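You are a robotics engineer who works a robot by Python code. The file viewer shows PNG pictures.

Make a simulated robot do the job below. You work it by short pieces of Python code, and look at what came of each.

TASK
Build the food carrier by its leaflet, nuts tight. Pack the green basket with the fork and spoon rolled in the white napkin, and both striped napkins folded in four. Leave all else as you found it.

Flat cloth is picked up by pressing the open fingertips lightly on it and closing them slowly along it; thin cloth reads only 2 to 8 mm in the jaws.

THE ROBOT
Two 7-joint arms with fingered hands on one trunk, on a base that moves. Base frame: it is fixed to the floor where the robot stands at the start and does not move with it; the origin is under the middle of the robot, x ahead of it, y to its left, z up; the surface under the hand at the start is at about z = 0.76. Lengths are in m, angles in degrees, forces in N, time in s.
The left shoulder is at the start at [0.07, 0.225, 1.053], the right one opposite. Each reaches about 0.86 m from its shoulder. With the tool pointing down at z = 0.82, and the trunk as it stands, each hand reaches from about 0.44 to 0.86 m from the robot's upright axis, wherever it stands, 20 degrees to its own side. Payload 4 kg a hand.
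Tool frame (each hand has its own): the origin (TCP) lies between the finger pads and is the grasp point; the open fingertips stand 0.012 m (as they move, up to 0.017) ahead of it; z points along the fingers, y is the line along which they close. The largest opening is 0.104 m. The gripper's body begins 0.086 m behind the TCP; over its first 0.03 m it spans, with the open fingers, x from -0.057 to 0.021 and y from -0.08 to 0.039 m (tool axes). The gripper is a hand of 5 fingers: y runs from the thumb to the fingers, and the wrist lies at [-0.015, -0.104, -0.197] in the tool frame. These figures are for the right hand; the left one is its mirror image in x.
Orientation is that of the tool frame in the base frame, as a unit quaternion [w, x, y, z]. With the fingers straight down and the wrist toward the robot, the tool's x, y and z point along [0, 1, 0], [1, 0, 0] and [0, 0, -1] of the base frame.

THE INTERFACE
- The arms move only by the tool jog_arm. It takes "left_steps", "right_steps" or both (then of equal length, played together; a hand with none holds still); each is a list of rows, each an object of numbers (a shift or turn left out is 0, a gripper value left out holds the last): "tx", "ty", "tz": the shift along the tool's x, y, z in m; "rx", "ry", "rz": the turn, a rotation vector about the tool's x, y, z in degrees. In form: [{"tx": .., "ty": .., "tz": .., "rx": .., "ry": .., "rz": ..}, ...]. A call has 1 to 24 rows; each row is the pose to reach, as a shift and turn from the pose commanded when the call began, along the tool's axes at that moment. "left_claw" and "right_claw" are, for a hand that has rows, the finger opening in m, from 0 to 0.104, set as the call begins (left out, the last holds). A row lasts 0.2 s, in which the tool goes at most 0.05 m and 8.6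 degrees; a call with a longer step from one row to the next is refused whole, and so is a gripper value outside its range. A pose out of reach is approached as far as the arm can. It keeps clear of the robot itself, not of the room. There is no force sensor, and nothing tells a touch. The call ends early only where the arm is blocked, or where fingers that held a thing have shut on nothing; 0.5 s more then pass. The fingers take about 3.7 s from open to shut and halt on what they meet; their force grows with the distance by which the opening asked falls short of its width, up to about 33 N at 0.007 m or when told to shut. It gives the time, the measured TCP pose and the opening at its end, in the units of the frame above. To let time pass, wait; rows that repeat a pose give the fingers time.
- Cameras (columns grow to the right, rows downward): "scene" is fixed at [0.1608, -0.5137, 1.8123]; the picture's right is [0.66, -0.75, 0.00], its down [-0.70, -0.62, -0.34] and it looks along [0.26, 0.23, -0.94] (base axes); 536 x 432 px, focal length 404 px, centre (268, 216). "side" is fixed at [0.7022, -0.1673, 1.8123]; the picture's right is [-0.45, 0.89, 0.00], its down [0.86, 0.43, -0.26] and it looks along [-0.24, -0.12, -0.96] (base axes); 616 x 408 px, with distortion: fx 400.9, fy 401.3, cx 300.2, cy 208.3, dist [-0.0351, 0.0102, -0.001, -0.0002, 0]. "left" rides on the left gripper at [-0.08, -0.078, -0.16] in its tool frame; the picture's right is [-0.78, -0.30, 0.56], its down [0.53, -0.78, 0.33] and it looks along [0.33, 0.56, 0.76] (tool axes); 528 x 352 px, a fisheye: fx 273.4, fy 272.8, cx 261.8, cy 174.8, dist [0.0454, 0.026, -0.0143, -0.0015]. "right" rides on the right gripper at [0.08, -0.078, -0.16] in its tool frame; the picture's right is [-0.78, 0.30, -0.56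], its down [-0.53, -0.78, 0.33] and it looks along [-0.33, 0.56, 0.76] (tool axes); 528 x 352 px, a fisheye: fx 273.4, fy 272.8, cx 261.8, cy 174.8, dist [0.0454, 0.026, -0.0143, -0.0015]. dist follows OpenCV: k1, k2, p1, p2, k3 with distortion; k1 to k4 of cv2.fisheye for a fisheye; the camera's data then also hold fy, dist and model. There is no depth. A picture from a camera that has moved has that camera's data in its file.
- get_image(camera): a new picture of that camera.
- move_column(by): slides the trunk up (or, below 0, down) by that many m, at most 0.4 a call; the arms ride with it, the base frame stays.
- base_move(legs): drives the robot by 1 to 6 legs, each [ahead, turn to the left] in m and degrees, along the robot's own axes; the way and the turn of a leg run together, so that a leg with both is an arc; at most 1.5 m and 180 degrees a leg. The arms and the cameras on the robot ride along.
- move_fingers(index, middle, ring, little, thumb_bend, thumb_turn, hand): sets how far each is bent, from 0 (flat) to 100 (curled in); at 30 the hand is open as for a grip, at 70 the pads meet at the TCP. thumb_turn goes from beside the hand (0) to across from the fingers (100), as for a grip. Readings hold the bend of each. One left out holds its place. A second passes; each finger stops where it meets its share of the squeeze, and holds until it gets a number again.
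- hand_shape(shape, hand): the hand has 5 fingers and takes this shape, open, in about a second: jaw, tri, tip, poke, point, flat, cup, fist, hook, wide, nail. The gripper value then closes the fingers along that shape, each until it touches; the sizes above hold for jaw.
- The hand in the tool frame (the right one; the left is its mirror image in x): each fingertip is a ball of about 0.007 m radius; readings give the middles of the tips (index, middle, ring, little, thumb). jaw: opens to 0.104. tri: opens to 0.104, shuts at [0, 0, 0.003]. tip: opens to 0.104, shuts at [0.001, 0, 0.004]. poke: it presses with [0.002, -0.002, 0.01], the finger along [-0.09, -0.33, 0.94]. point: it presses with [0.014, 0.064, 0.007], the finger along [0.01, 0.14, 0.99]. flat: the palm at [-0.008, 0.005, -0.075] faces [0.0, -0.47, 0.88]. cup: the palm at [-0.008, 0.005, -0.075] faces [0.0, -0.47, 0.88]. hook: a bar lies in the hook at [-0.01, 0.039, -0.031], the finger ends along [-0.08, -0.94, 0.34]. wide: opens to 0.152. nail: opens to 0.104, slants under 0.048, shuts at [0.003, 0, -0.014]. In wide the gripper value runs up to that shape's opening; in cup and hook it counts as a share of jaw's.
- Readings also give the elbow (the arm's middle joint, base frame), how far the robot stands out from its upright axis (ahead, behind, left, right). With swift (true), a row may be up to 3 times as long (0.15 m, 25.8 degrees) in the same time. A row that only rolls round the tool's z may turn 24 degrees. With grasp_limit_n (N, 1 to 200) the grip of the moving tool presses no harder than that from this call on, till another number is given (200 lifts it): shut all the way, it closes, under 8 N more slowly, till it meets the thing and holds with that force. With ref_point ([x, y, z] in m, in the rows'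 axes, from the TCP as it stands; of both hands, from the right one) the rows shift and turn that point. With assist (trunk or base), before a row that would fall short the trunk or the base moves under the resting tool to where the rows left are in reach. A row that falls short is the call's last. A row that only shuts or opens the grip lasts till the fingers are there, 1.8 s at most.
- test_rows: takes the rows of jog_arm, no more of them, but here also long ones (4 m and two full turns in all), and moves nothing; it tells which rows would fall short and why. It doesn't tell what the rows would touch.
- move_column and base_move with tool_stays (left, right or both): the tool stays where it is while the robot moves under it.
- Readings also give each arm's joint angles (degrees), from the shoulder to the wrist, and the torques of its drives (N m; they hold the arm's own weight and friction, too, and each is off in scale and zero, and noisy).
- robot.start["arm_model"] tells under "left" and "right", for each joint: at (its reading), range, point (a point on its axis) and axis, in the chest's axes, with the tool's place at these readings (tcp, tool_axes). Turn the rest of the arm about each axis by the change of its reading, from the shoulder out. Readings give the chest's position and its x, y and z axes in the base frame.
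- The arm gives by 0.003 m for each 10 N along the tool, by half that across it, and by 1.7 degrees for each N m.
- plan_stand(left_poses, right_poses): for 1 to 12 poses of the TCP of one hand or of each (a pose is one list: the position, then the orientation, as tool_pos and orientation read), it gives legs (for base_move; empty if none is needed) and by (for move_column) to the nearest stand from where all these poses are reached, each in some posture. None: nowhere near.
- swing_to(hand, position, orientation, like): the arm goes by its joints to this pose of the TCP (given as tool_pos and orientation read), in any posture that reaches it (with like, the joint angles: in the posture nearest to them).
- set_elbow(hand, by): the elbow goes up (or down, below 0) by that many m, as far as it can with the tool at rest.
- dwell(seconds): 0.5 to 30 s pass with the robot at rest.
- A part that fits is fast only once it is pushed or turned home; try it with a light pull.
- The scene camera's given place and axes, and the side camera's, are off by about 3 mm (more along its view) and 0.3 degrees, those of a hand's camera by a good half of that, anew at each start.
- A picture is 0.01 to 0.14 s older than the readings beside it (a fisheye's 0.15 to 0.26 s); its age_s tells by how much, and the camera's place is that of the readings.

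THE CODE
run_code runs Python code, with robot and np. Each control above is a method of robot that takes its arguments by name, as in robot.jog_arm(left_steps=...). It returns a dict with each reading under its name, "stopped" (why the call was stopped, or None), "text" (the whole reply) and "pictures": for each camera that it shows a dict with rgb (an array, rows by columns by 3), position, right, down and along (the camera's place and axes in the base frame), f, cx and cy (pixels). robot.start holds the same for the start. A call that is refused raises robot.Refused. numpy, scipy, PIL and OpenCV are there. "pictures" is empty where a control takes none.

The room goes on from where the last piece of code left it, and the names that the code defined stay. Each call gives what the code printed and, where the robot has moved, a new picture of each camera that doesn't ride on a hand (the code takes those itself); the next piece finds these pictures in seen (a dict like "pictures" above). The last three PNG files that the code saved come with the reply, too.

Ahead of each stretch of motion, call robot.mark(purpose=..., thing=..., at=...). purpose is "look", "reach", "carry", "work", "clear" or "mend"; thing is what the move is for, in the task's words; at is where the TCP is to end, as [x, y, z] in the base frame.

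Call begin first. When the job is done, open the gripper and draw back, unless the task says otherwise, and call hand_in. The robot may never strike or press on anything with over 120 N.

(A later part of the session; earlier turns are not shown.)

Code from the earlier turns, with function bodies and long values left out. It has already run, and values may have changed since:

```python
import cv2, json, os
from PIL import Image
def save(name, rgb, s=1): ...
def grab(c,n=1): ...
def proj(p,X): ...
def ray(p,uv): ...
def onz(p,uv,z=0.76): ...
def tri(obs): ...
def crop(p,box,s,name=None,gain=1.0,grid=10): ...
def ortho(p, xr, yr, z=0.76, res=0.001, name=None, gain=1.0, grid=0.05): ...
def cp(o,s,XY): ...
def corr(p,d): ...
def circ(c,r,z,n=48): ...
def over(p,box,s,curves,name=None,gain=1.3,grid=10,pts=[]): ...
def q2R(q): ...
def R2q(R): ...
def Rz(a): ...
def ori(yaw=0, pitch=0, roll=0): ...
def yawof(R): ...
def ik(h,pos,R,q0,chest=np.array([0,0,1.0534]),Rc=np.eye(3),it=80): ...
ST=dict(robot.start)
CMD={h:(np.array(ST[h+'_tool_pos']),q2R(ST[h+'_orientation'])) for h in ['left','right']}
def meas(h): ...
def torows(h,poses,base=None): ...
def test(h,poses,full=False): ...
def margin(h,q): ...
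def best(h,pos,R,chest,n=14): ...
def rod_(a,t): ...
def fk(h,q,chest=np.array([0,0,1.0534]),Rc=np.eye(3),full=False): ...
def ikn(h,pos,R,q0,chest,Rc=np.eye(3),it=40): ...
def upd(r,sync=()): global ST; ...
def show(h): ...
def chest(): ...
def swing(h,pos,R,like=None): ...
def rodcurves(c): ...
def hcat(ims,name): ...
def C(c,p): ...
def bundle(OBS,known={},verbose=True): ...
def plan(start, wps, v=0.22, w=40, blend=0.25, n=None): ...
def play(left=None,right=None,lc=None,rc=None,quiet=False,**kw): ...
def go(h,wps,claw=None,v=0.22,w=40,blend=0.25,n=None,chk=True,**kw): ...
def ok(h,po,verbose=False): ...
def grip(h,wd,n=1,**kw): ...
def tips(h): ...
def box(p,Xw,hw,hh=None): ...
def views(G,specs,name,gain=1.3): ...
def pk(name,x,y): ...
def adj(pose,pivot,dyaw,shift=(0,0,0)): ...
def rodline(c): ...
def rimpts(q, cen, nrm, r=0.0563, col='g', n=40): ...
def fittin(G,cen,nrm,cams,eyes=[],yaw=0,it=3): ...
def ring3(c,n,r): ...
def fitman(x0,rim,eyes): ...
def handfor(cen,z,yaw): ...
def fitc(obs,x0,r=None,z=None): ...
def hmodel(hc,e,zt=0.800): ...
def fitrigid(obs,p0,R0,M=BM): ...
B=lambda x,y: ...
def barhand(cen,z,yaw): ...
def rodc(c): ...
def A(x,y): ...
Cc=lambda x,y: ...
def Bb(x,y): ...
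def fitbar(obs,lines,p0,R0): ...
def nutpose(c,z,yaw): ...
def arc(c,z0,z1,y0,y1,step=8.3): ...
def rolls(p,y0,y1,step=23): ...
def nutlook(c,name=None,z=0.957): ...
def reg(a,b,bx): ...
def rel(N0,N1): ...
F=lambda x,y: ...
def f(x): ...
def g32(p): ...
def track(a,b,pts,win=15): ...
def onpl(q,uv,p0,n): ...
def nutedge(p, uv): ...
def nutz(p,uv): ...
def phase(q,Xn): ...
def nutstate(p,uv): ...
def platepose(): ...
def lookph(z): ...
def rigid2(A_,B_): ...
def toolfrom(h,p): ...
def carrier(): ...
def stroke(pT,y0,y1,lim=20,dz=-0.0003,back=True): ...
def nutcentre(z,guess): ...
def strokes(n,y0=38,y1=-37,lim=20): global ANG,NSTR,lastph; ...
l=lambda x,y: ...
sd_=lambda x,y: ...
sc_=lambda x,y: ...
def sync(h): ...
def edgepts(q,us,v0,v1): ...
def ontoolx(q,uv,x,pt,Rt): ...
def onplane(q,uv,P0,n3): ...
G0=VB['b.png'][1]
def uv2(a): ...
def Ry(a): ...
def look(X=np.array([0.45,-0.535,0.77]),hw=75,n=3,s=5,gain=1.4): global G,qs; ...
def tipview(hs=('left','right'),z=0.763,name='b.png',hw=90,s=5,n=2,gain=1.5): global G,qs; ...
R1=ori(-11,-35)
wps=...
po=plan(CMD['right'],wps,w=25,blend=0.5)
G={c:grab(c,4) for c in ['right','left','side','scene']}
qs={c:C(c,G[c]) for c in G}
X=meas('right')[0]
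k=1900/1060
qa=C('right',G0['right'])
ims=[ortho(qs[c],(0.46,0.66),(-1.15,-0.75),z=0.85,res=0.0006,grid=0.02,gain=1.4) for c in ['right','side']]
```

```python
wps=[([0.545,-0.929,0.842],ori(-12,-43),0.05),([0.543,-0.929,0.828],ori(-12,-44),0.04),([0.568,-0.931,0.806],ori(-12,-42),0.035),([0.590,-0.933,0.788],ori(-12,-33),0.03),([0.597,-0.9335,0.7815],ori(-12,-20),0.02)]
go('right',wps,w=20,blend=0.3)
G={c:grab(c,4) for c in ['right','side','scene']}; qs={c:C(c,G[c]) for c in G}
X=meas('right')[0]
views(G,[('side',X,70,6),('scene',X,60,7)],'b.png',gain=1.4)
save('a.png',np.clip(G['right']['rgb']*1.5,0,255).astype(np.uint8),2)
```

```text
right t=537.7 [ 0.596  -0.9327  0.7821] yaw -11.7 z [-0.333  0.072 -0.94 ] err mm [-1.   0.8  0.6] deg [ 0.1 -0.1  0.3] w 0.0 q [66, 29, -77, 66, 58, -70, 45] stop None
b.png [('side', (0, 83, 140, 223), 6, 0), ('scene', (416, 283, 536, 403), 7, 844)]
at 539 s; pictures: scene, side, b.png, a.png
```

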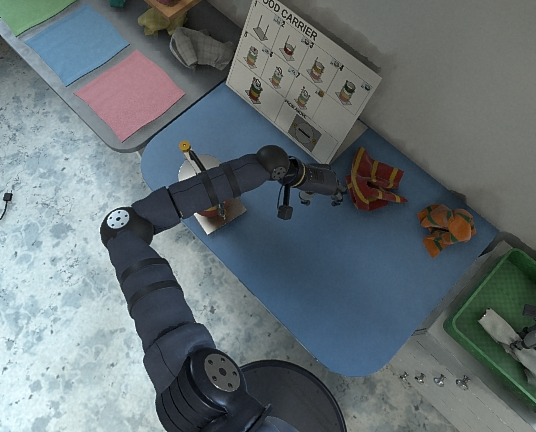

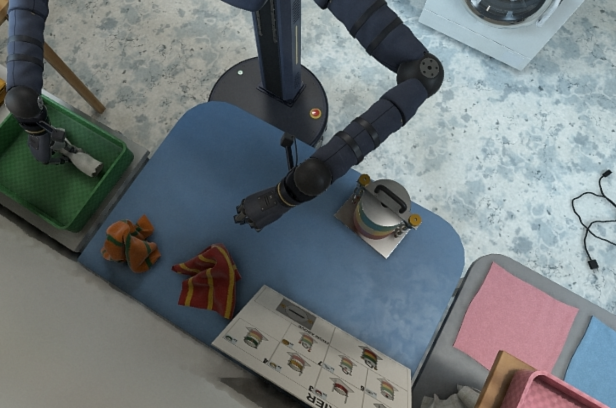

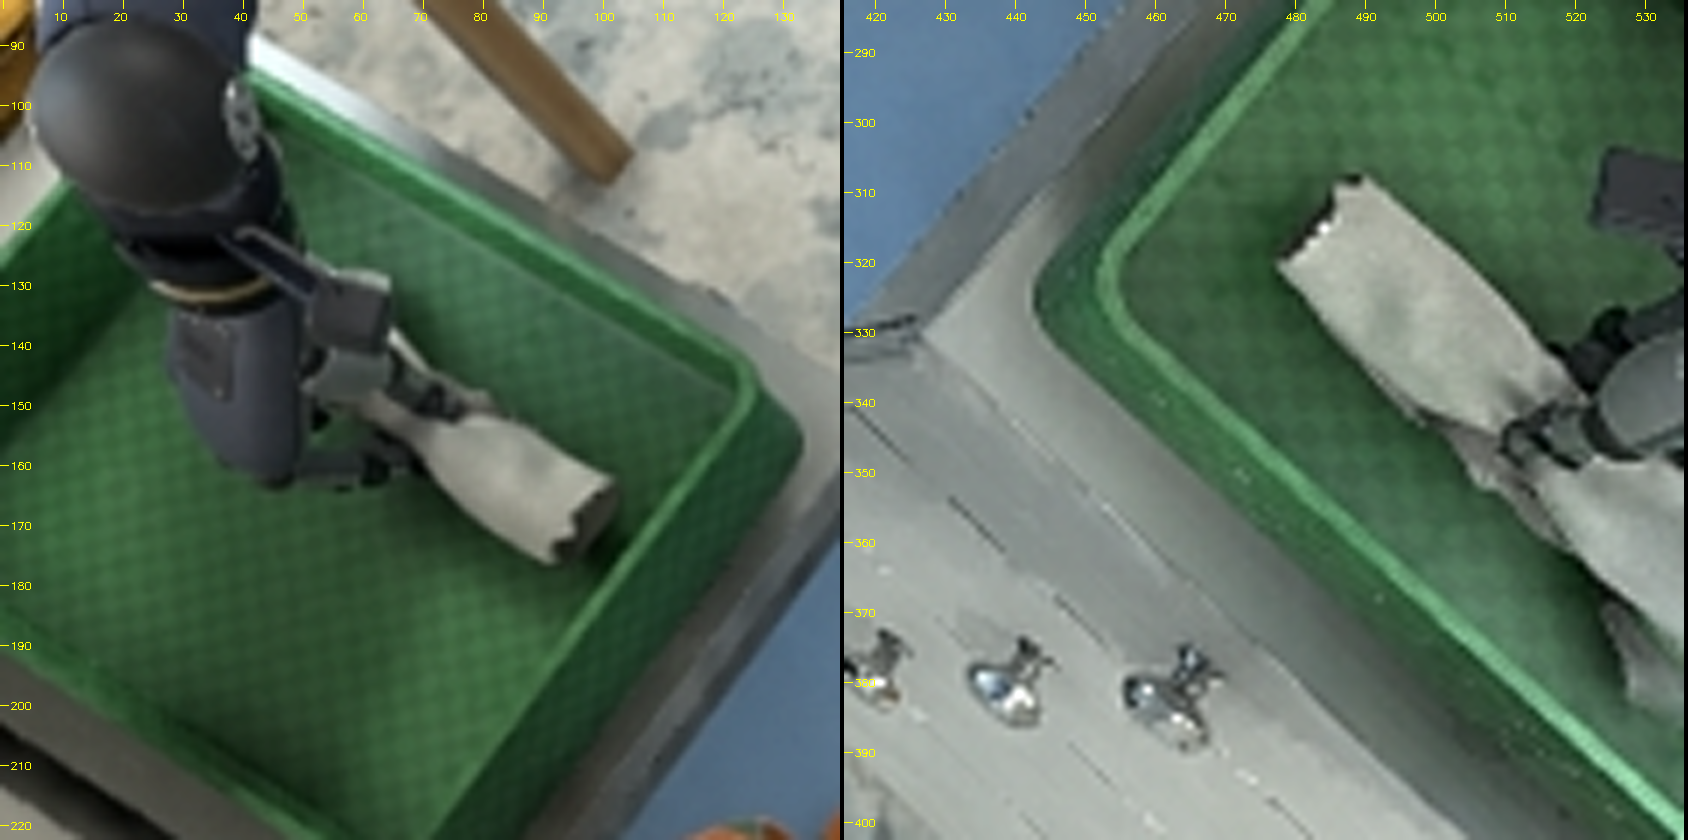

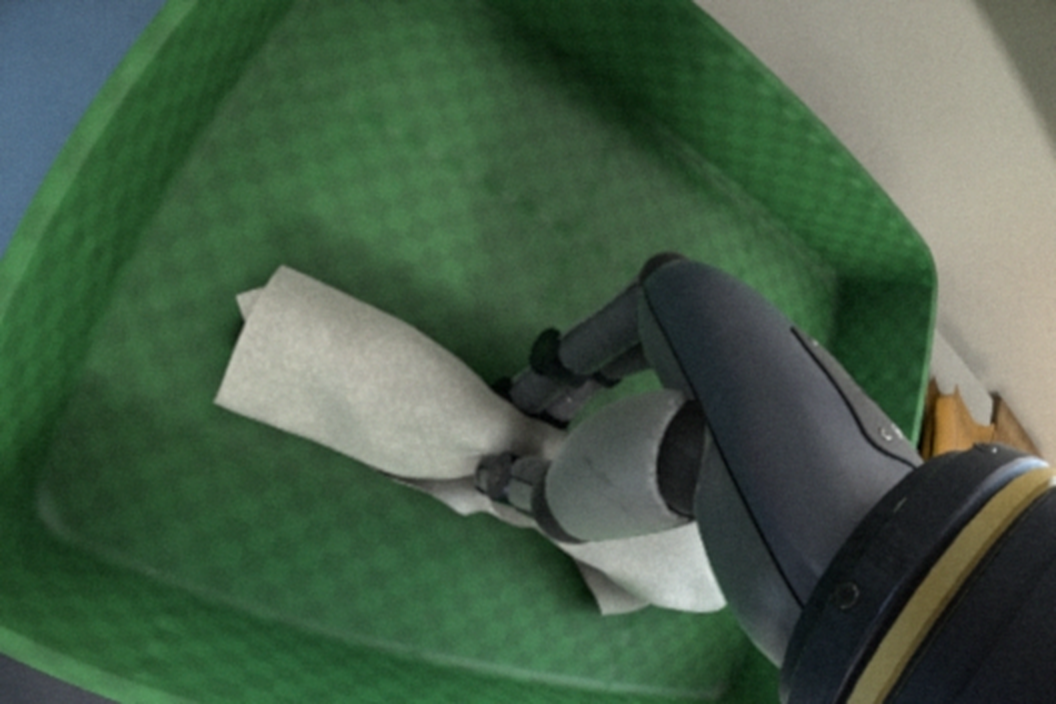

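```python
p=np.array([0.598,-0.9337,0.7805]); R=ori(-12,-4)
go('right',[(p,R,0.02)],w=25)
robot.mark(purpose='clear',thing='fork and spoon rolled in the white napkin',at=[0.60,-0.80,0.90])
grip('right',0.036,n=1)
go('right',[(p+[0,0,0.03],R,0.05),(p+[0,0.005,0.09],ori(-6,0),0.12),([0.585,-0.87,0.905],ori(5,5),0.15)],claw=0.05)
G={c:grab(c,4) for c in ['right','side','scene']}; qs={c:C(c,G[c]) for c in G}
X=np.array([0.6,-0.95,0.78])
views(G,[('side',X,70,6),('scene',X,60,7)],'b.png',gain=1.4)
save('a.png',np.clip(G['right']['rgb']*1.5,0,255).astype(np.uint8),2)
```

```text
right t=540.7 [ 0.5972 -0.9333  0.7807] yaw -11.7 z [-0.068  0.017 -0.998] err mm [-0.8  0.4  0.2] deg [ 0.2 -0.   0.3] w 0.0 q [62, 36, -80, 82, 40, -62, 62] stop None
right t=542.0 [ 0.5972 -0.9332  0.7808] yaw -11.7 z [-0.068  0.017 -0.998] err mm [-0.8  0.5  0.3] deg [ 0.2 -0.   0.3] w 0.0374 q [62, 36, -80, 82, 40, -62, 62] stop None
right t=544.5 [ 0.5838 -0.8691  0.9056] yaw 5.0 z [ 0.086  0.011 -0.996] err mm [-1.2  0.9  0.6] deg [0.2 0.1 0. ] w 0.0494 q [70, 40, -77, 100, 42, -65, 55] stop None
b.png [('side', (0, 82, 140, 222), 6, 0), ('scene', (416, 287, 536, 407), 7, 844)]
at 544 s; pictures: scene, side, b.png, a.png
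```

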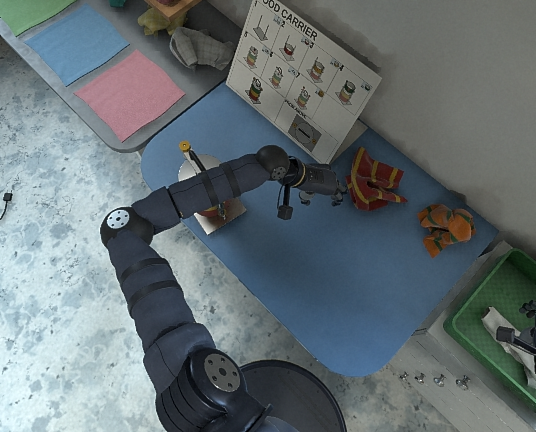

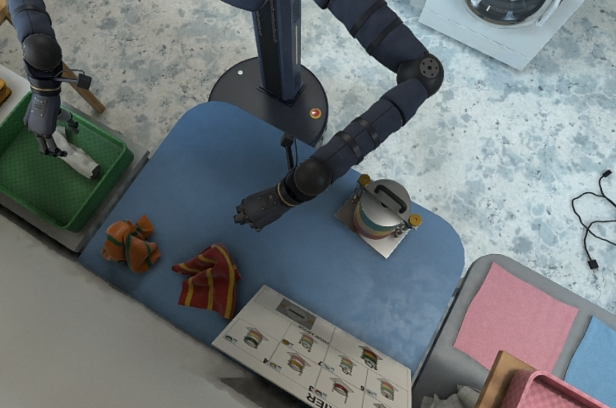

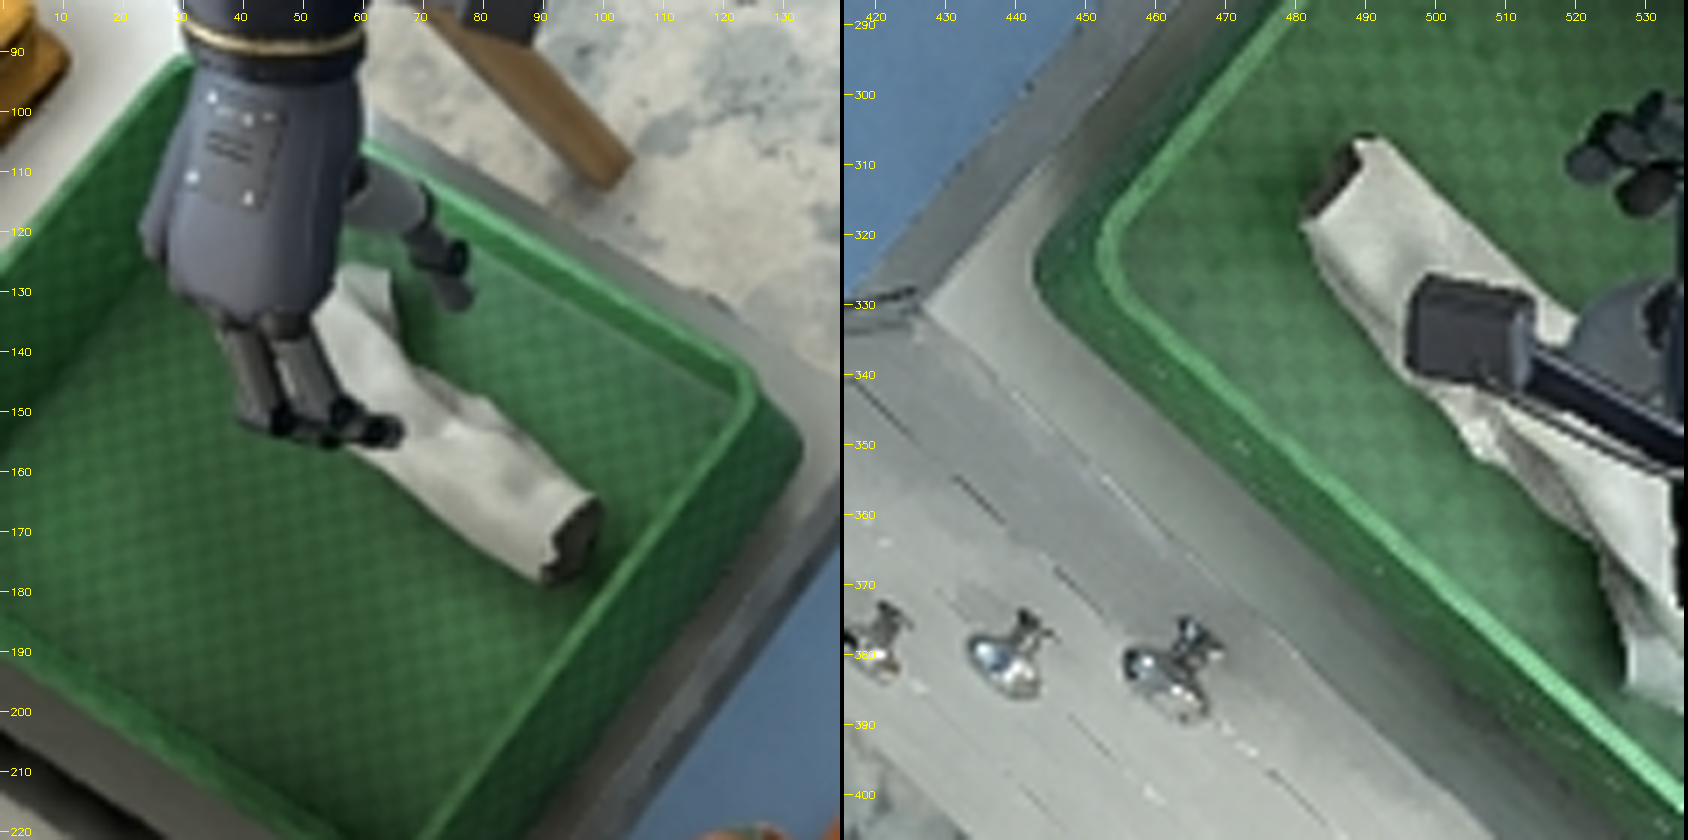

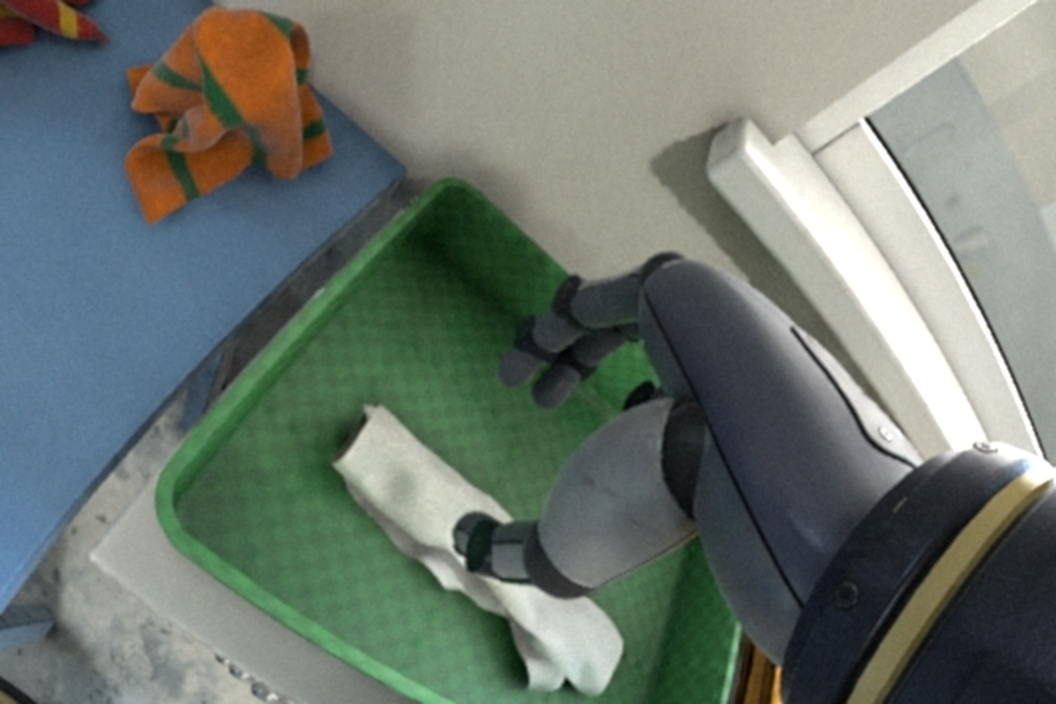

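```python
G={c:grab(c,12) for c in ['right','left','side','scene']}; qs={c:C(c,G[c]) for c in G}
Xr=np.array([0.72,-0.42,0.78]); Xo=np.array([0.74,-0.64,0.78])
views(G,[('scene',Xr,40,10),('side',Xr,45,10)],'a.png',gain=1.8)
views(G,[('scene',Xo,40,10),('side',Xo,45,10)],'b.png',gain=1.6)
views(G,[('right',Xo,65,7),('left',Xo,55,8)],'c.png',gain=1.6)
```

```text
a.png [('scene', (336, 142, 416, 222), 10, 0), ('side', (162, 232, 252, 322), 10, 804)]
b.png [('scene', (406, 186, 486, 266), 10, 0), ('side', (85, 201, 175, 291), 10, 804)]
c.png [('right', (48, 0, 178, 130), 7, 0), ('left', (217, 5, 327, 115), 8, 914)]
at 544 s; pictures: a.png, b.png, c.png
```

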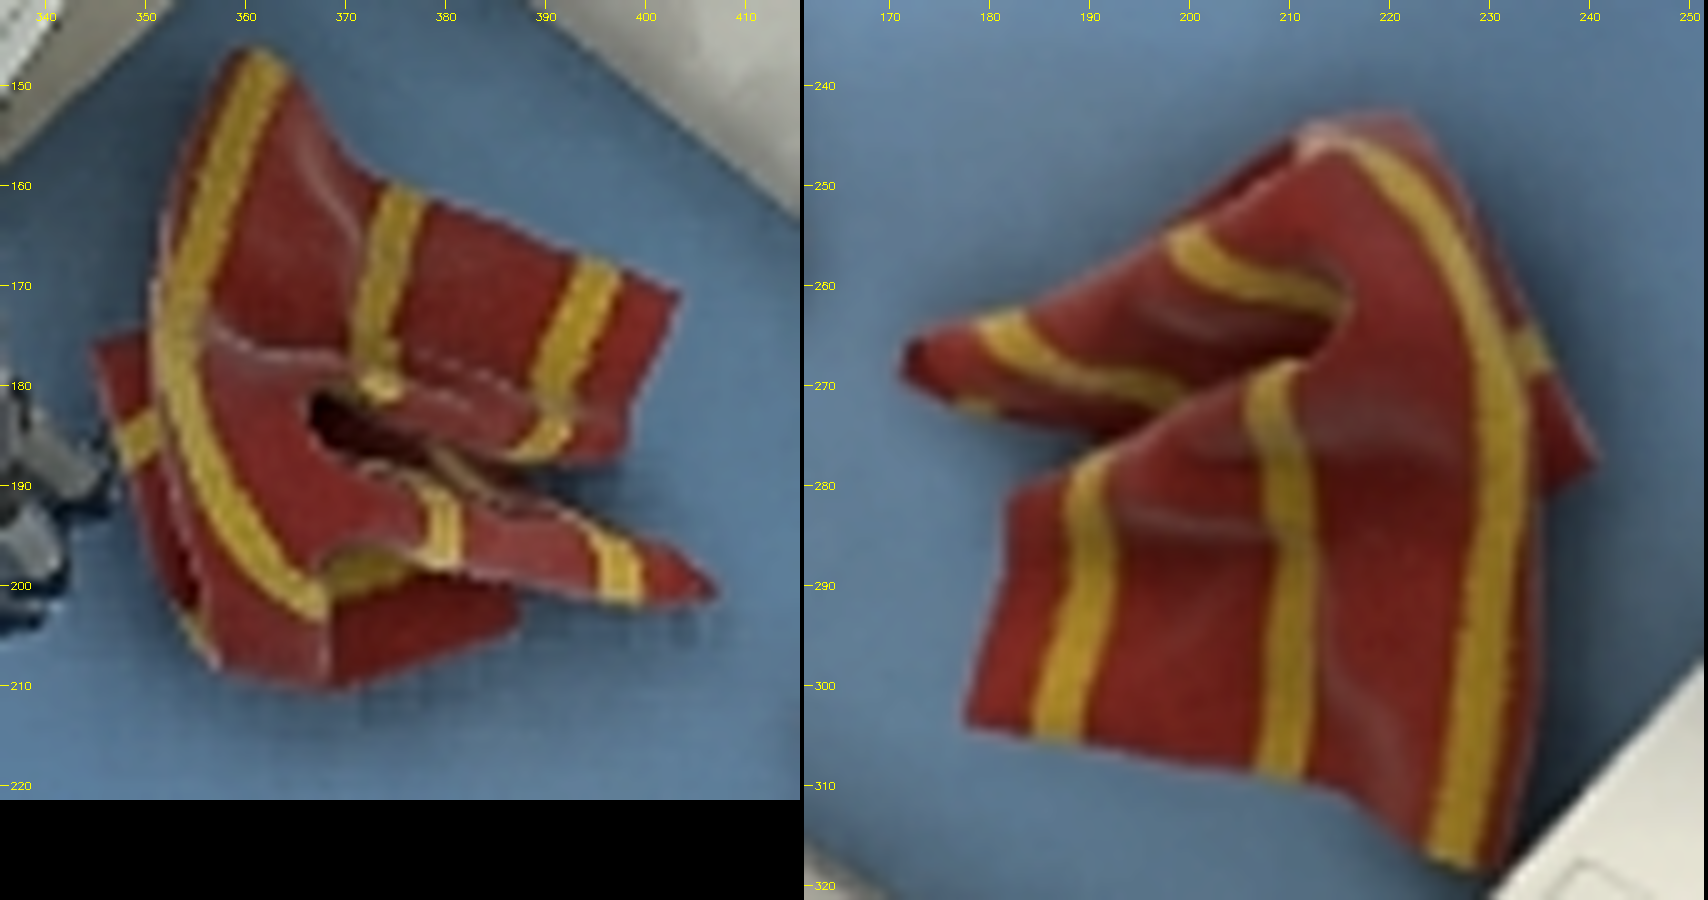

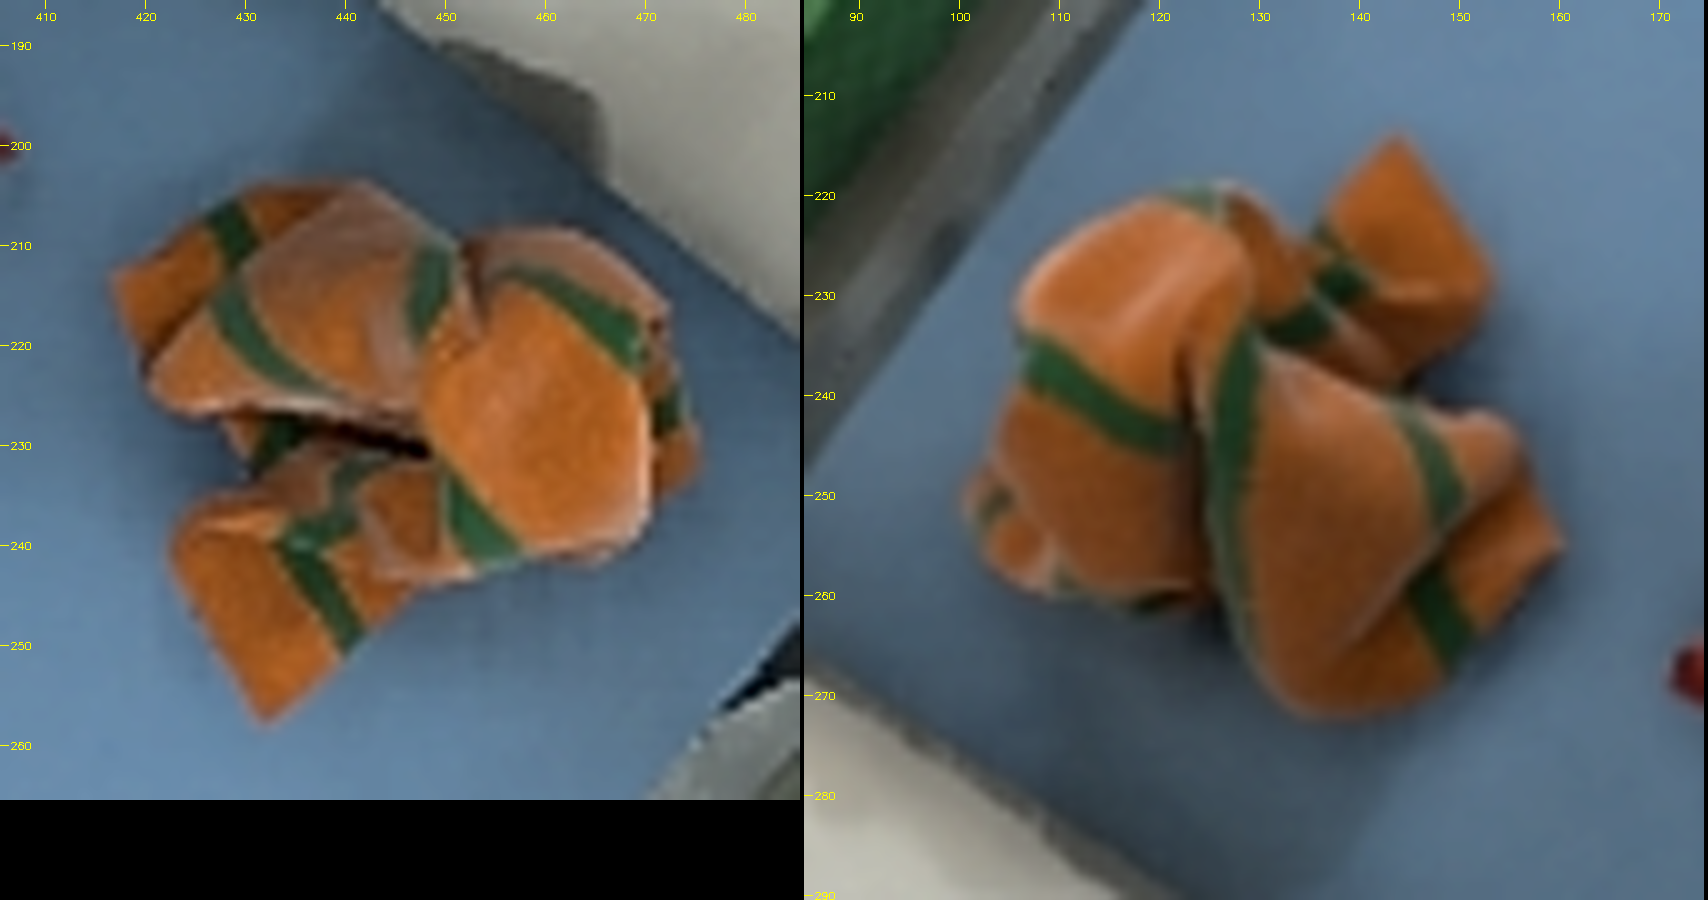

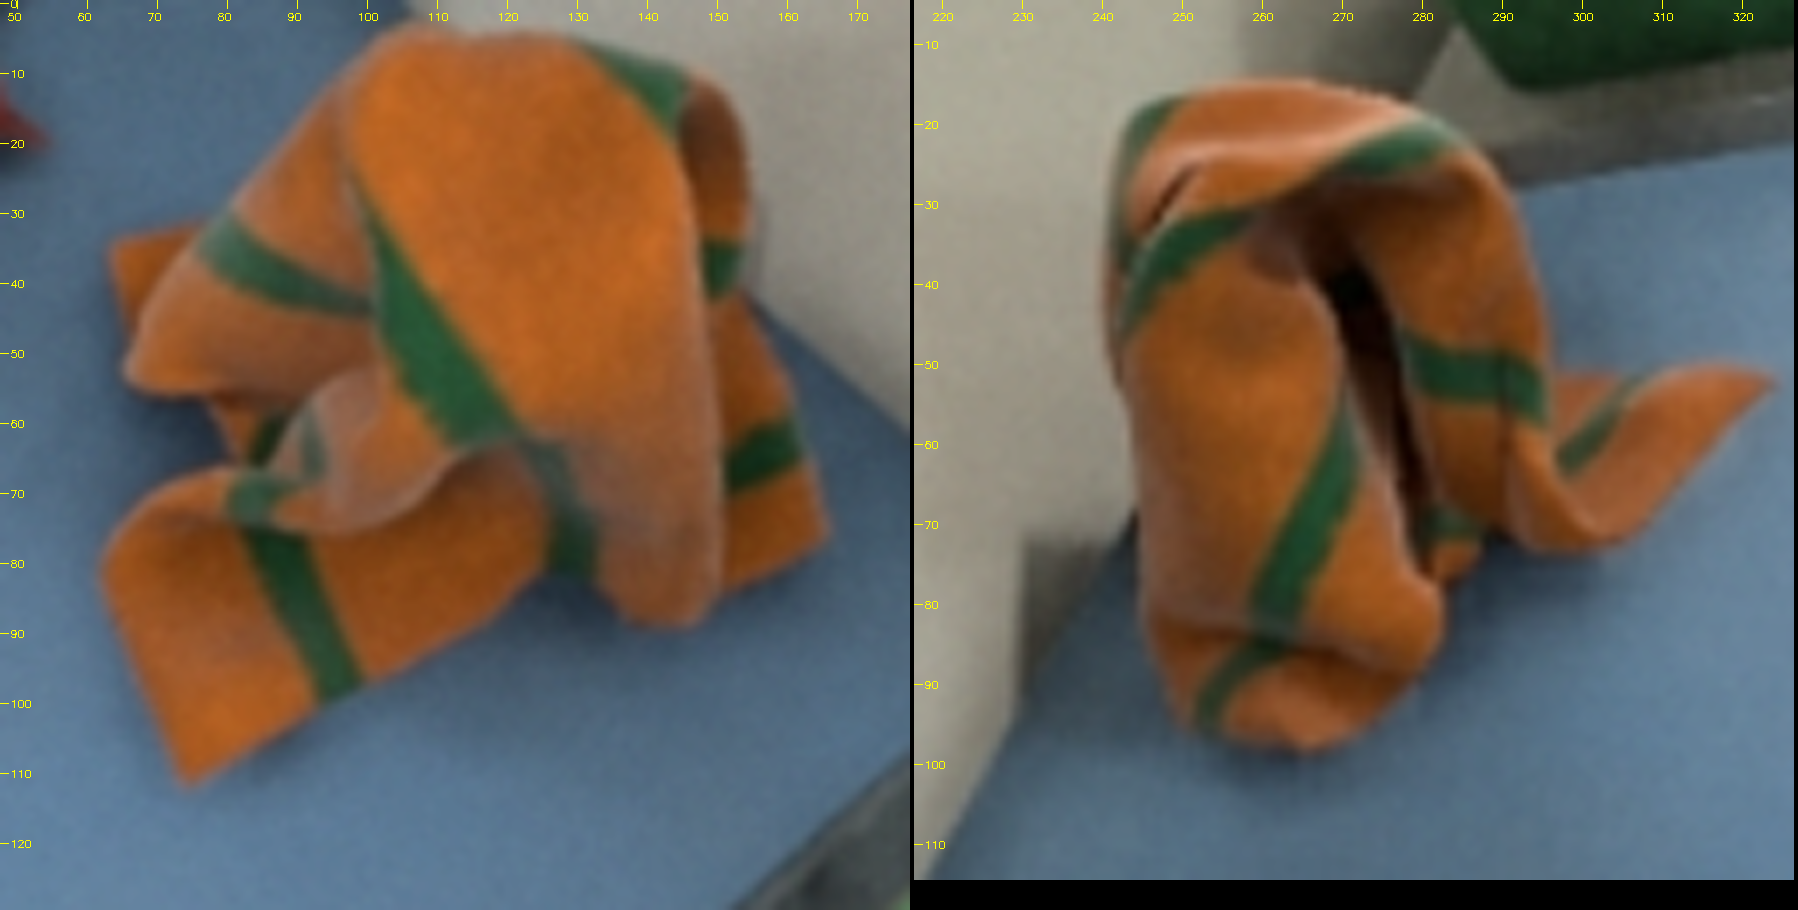

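```python
views(G,[('left',Xr,60,8),('right',np.array([0.3,-0.7,0.3]),60,8)],'a.png',gain=1.8)
T2=lambda a,b,*c: tri([(qs['scene'],a),(qs['side'],b)]+[(qs[h],uv) for h,uv in c])
print('red A',T2((403.5,170.8),(177.5,304)))
print('red B',T2((407.3,201),(171.2,268.5),('right',(54,20))))
print('red A-edge fold',T2((398,187),(182,281)))
print('red fold3',T2((360.5,146),(229,319)))
print('red C',T2((344.5,176),(241,277.7)))
print('red E',onz(qs['scene'],(387.3,204),0.765))
print('or P',T2((432,258),(144,213.8),('right',(74.5,112)),('left',(324.5,52))))
print('or Q',T2((416.3,213.5),(160.3,255),('right',(63,34.3))))
print('or R',tri([(qs['scene'],(475.5,232)),(qs['right'],(166,76)),(qs['side'],(100,251))]))
print('or Pfold',T2((422.2,240),(153.5,229),('right',(62,80))))
print('leg',onz(qs['right'],(24,315),0.0),onz(qs['right'],(95,211),0.0))
q0=C('left',G0['left'])
print('sill',tri([(qs['right'],(355,83)),(q0,(330,57))]), tri([(qs['right'],(373,59)),(q0,(345,52))]))
```

```text
a.png [('left', (169, 112, 289, 232), 8, 0), ('right', (0, 232, 120, 352), 8, 964)]
red A (array([ 0.8135, -0.4576,  0.7598]), [0.12, 0.14])
red B (array([ 0.741 , -0.5183,  0.7628]), [0.45, 0.69, 1.31])
red A-edge fold (array([ 0.7576, -0.4755,  0.7654]), [0.12, 0.13])
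red fold3 (array([ 0.7853, -0.3187,  0.779 ]), [0.01, 0.01])
red C (array([ 0.6817, -0.3418,  0.7721]), [0.08, 0.09])
red E [ 0.6953 -0.4828  0.765 ]
or P (array([ 0.6483, -0.6625,  0.7609]), [0.31, 0.32, 0.75, 0.58])
or Q (array([ 0.7232, -0.5588,  0.7709]), [0.47, 0.83, 0.97])
or R (array([ 0.7869, -0.7095,  0.7668]), [0.6, 0.84, 0.68])
or Pfold (array([ 0.6726, -0.6153,  0.7617]), [0.32, 0.53, 1.33])
leg [ 0.3314 -0.665   0.    ] [ 0.7804 -0.6624  0.    ]
sill (array([ 0.8671, -0.9269,  0.9299]), [3.6, 2.05]) (array([ 0.7184, -0.8647,  0.9934]), [13.64, 5.87])
at 544 s; pictures: a.png
```

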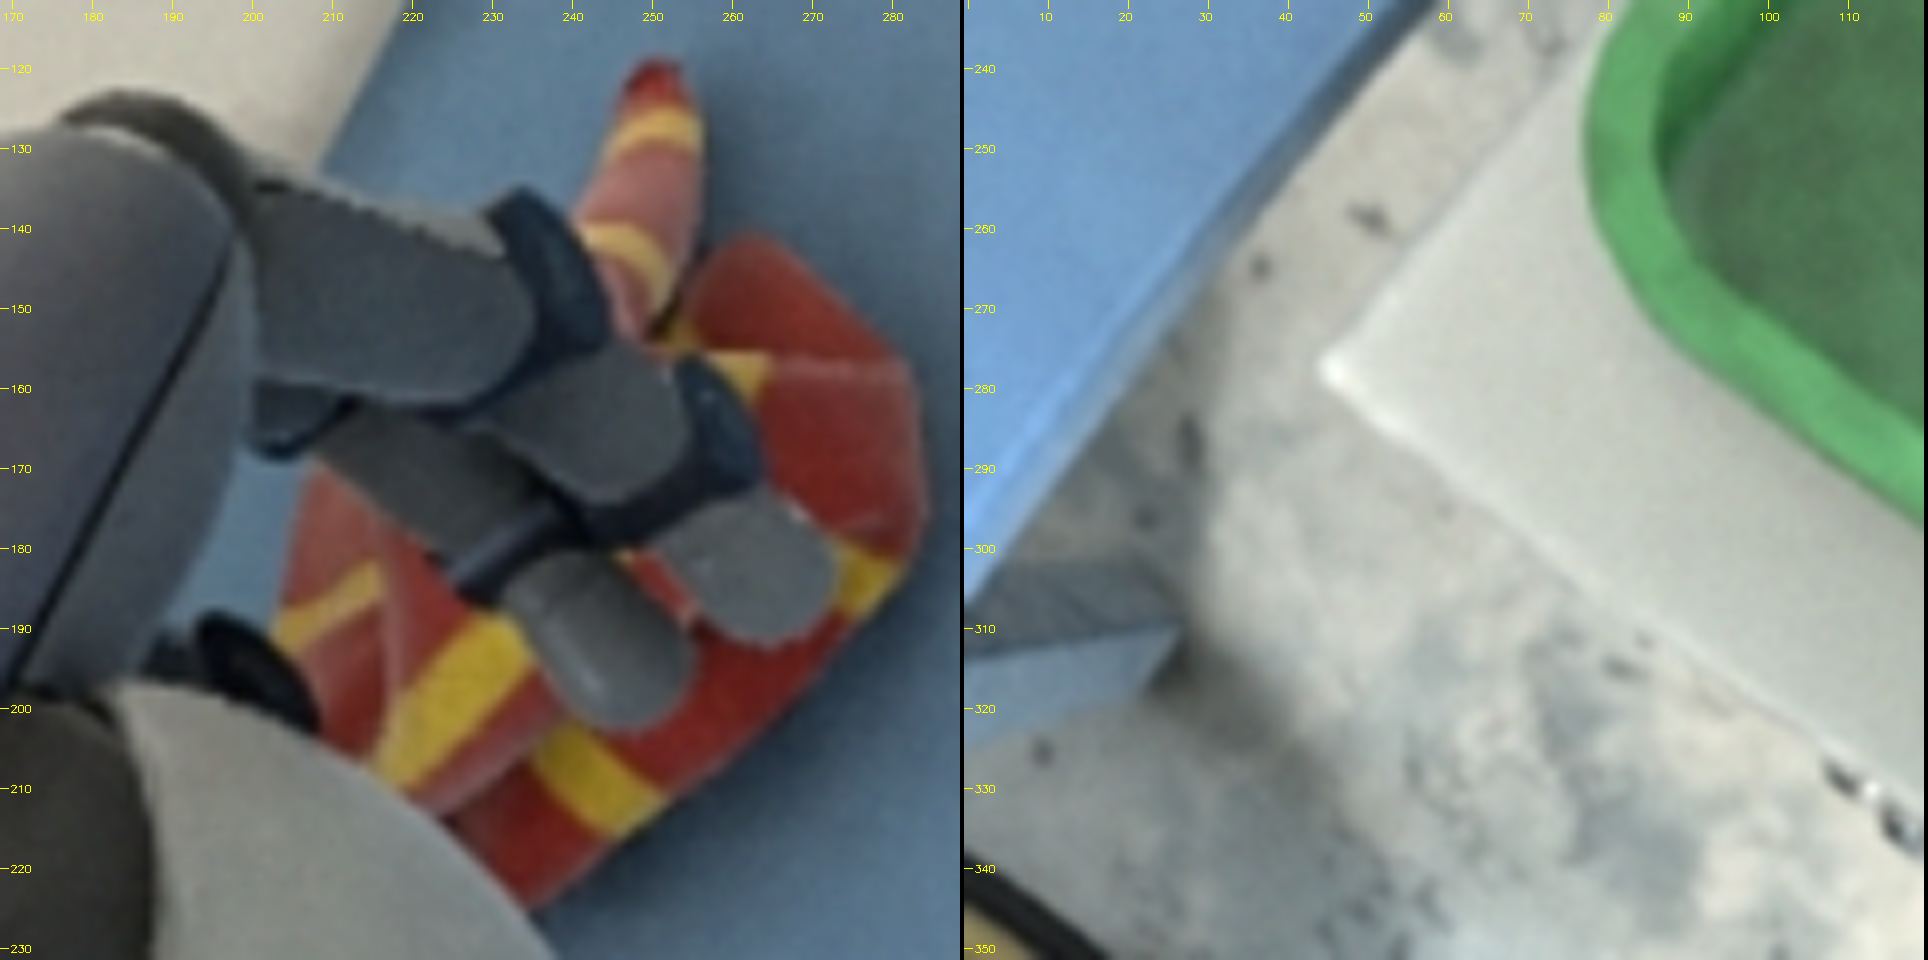

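```python
P=np.array([0.648,-0.6625]); 
e=onz(qs['right'],(118,88),0.763)[:2]-onz(qs['right'],(74.5,112),0.763)[:2]; a1=np.degrees(np.arctan2(e[1],e[0])); print(a1,np.linalg.norm(e))
e1,e2=uv2(a1),uv2(a1+90)
pl=np.r_[P+0.034*e1+0.013*e2,0.7708]; RL=ori(a1,0.9)
robot.mark(purpose='reach',thing='orange striped napkin',at=pl.tolist())
go('left',[(pl+[-0.02,0.02,0.075],RL,0.2),(pl+[-0.003,0.002,0.02],RL,0.1)],claw=0.041,blend=0.35)
print(tips('left')[[0,1,4]],ST['left_elbow'])
G={c:grab(c,3) for c in ['left','right']}; P_=[np.r_[t[:2]+[0.003,-0.002],0.763] for t in tips('left')[[0,1,4]]]
views(G,[('left',pl,90,5,[],P_),('right',pl,70,6,[],P_)],'a.png',gain=1.5)
```

```text
-10.10500042000033 0.07071215295929759
left t=547.7 [ 0.6806 -0.6536  0.7904] yaw -10.0 z [ 0.013 -0.003 -1.   ] err mm [-0.2  0.1 -0.4] deg [0.  0.2 0.1] w 0.0395 q [53, 14, -55, 64, 26, -61, 38] stop None
[[ 0.7056 -0.6672  0.7873]
 [ 0.7105 -0.6497  0.7869]
 [ 0.6531 -0.649   0.7871]] [0.338, -0.423, 0.986]
a.png [('left', (189, 132, 369, 312), 5, 0), ('right', (21, 18, 161, 158), 6, 904)]
at 548 s; pictures: scene, side, a.png
```

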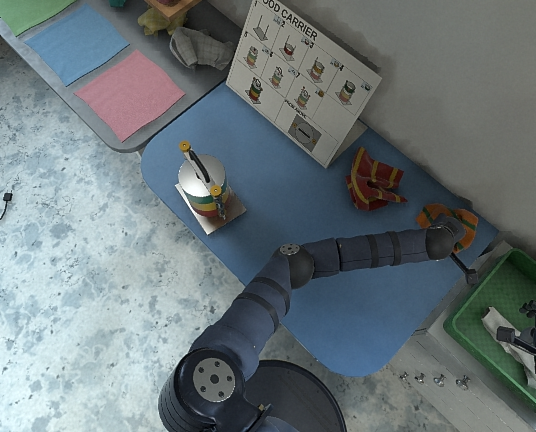

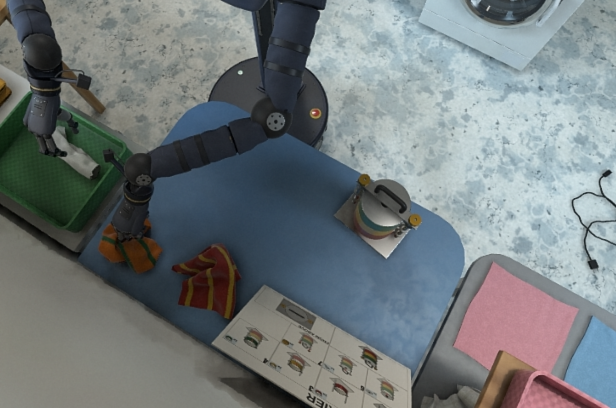

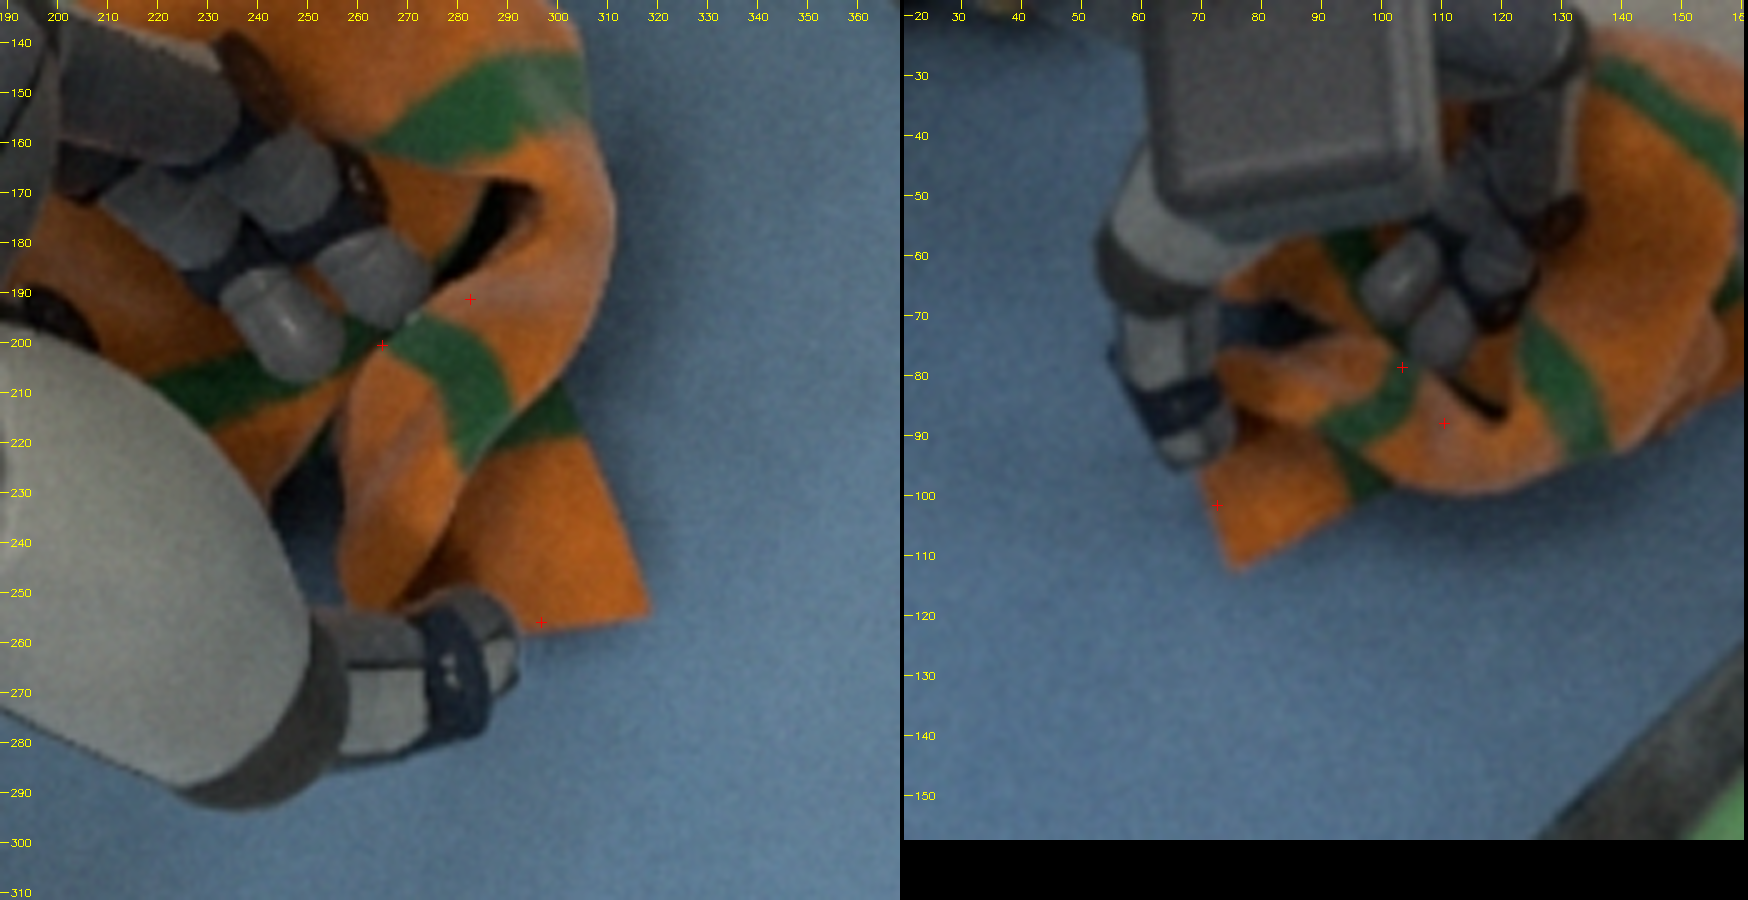

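```python
robot.mark(purpose='mend',thing='orange striped napkin',at=[0.664,-0.655,0.772])
p,R=CMD['left']
go('left',[(p+[-0.004,0,0.02],R,0.07)],quiet=True)
go('left',[([0.662,-0.656,0.812],ori(-10,7),0.04)],claw=0.010,n=5)
print(tips('left')[[0,1,4]])
G={c:grab(c,3) for c in ['left','right']}; qs={c:C(c,G[c]) for c in G}; P_=[np.r_[t[:2],0.763] for t in tips('left')[[0,1,4]]]
views(G,[('left',pl,90,5,[],P_),('right',pl,70,6,[],P_)],'a.png',gain=1.5)
ims=[ortho(qs[c],(0.62,0.76),(-0.72,-0.58),z=0.763,res=0.0002,grid=0.01,gain=1.4) for c in ['left','right']]
Image.fromarray(np.hstack(ims)).save('b.png')
```

```text
left t=550.0 [ 0.6625 -0.6564  0.8124] yaw -10.0 z [ 0.119 -0.017 -0.993] err mm [ 0.5 -0.4  0.4] deg [0.2 0.1 0. ] w 0.0086 q [49, 18, -55, 77, 19, -63, 44] stop None
[[ 0.6724 -0.6662  0.8092]
 [ 0.6753 -0.6498  0.8108]
 [ 0.6544 -0.6563  0.8092]]
a.png [('left', (194, 128, 374, 308), 5, 0), ('right', (21, 18, 161, 158), 6, 904)]
at 550 s; pictures: scene, side, a.png, b.png
```

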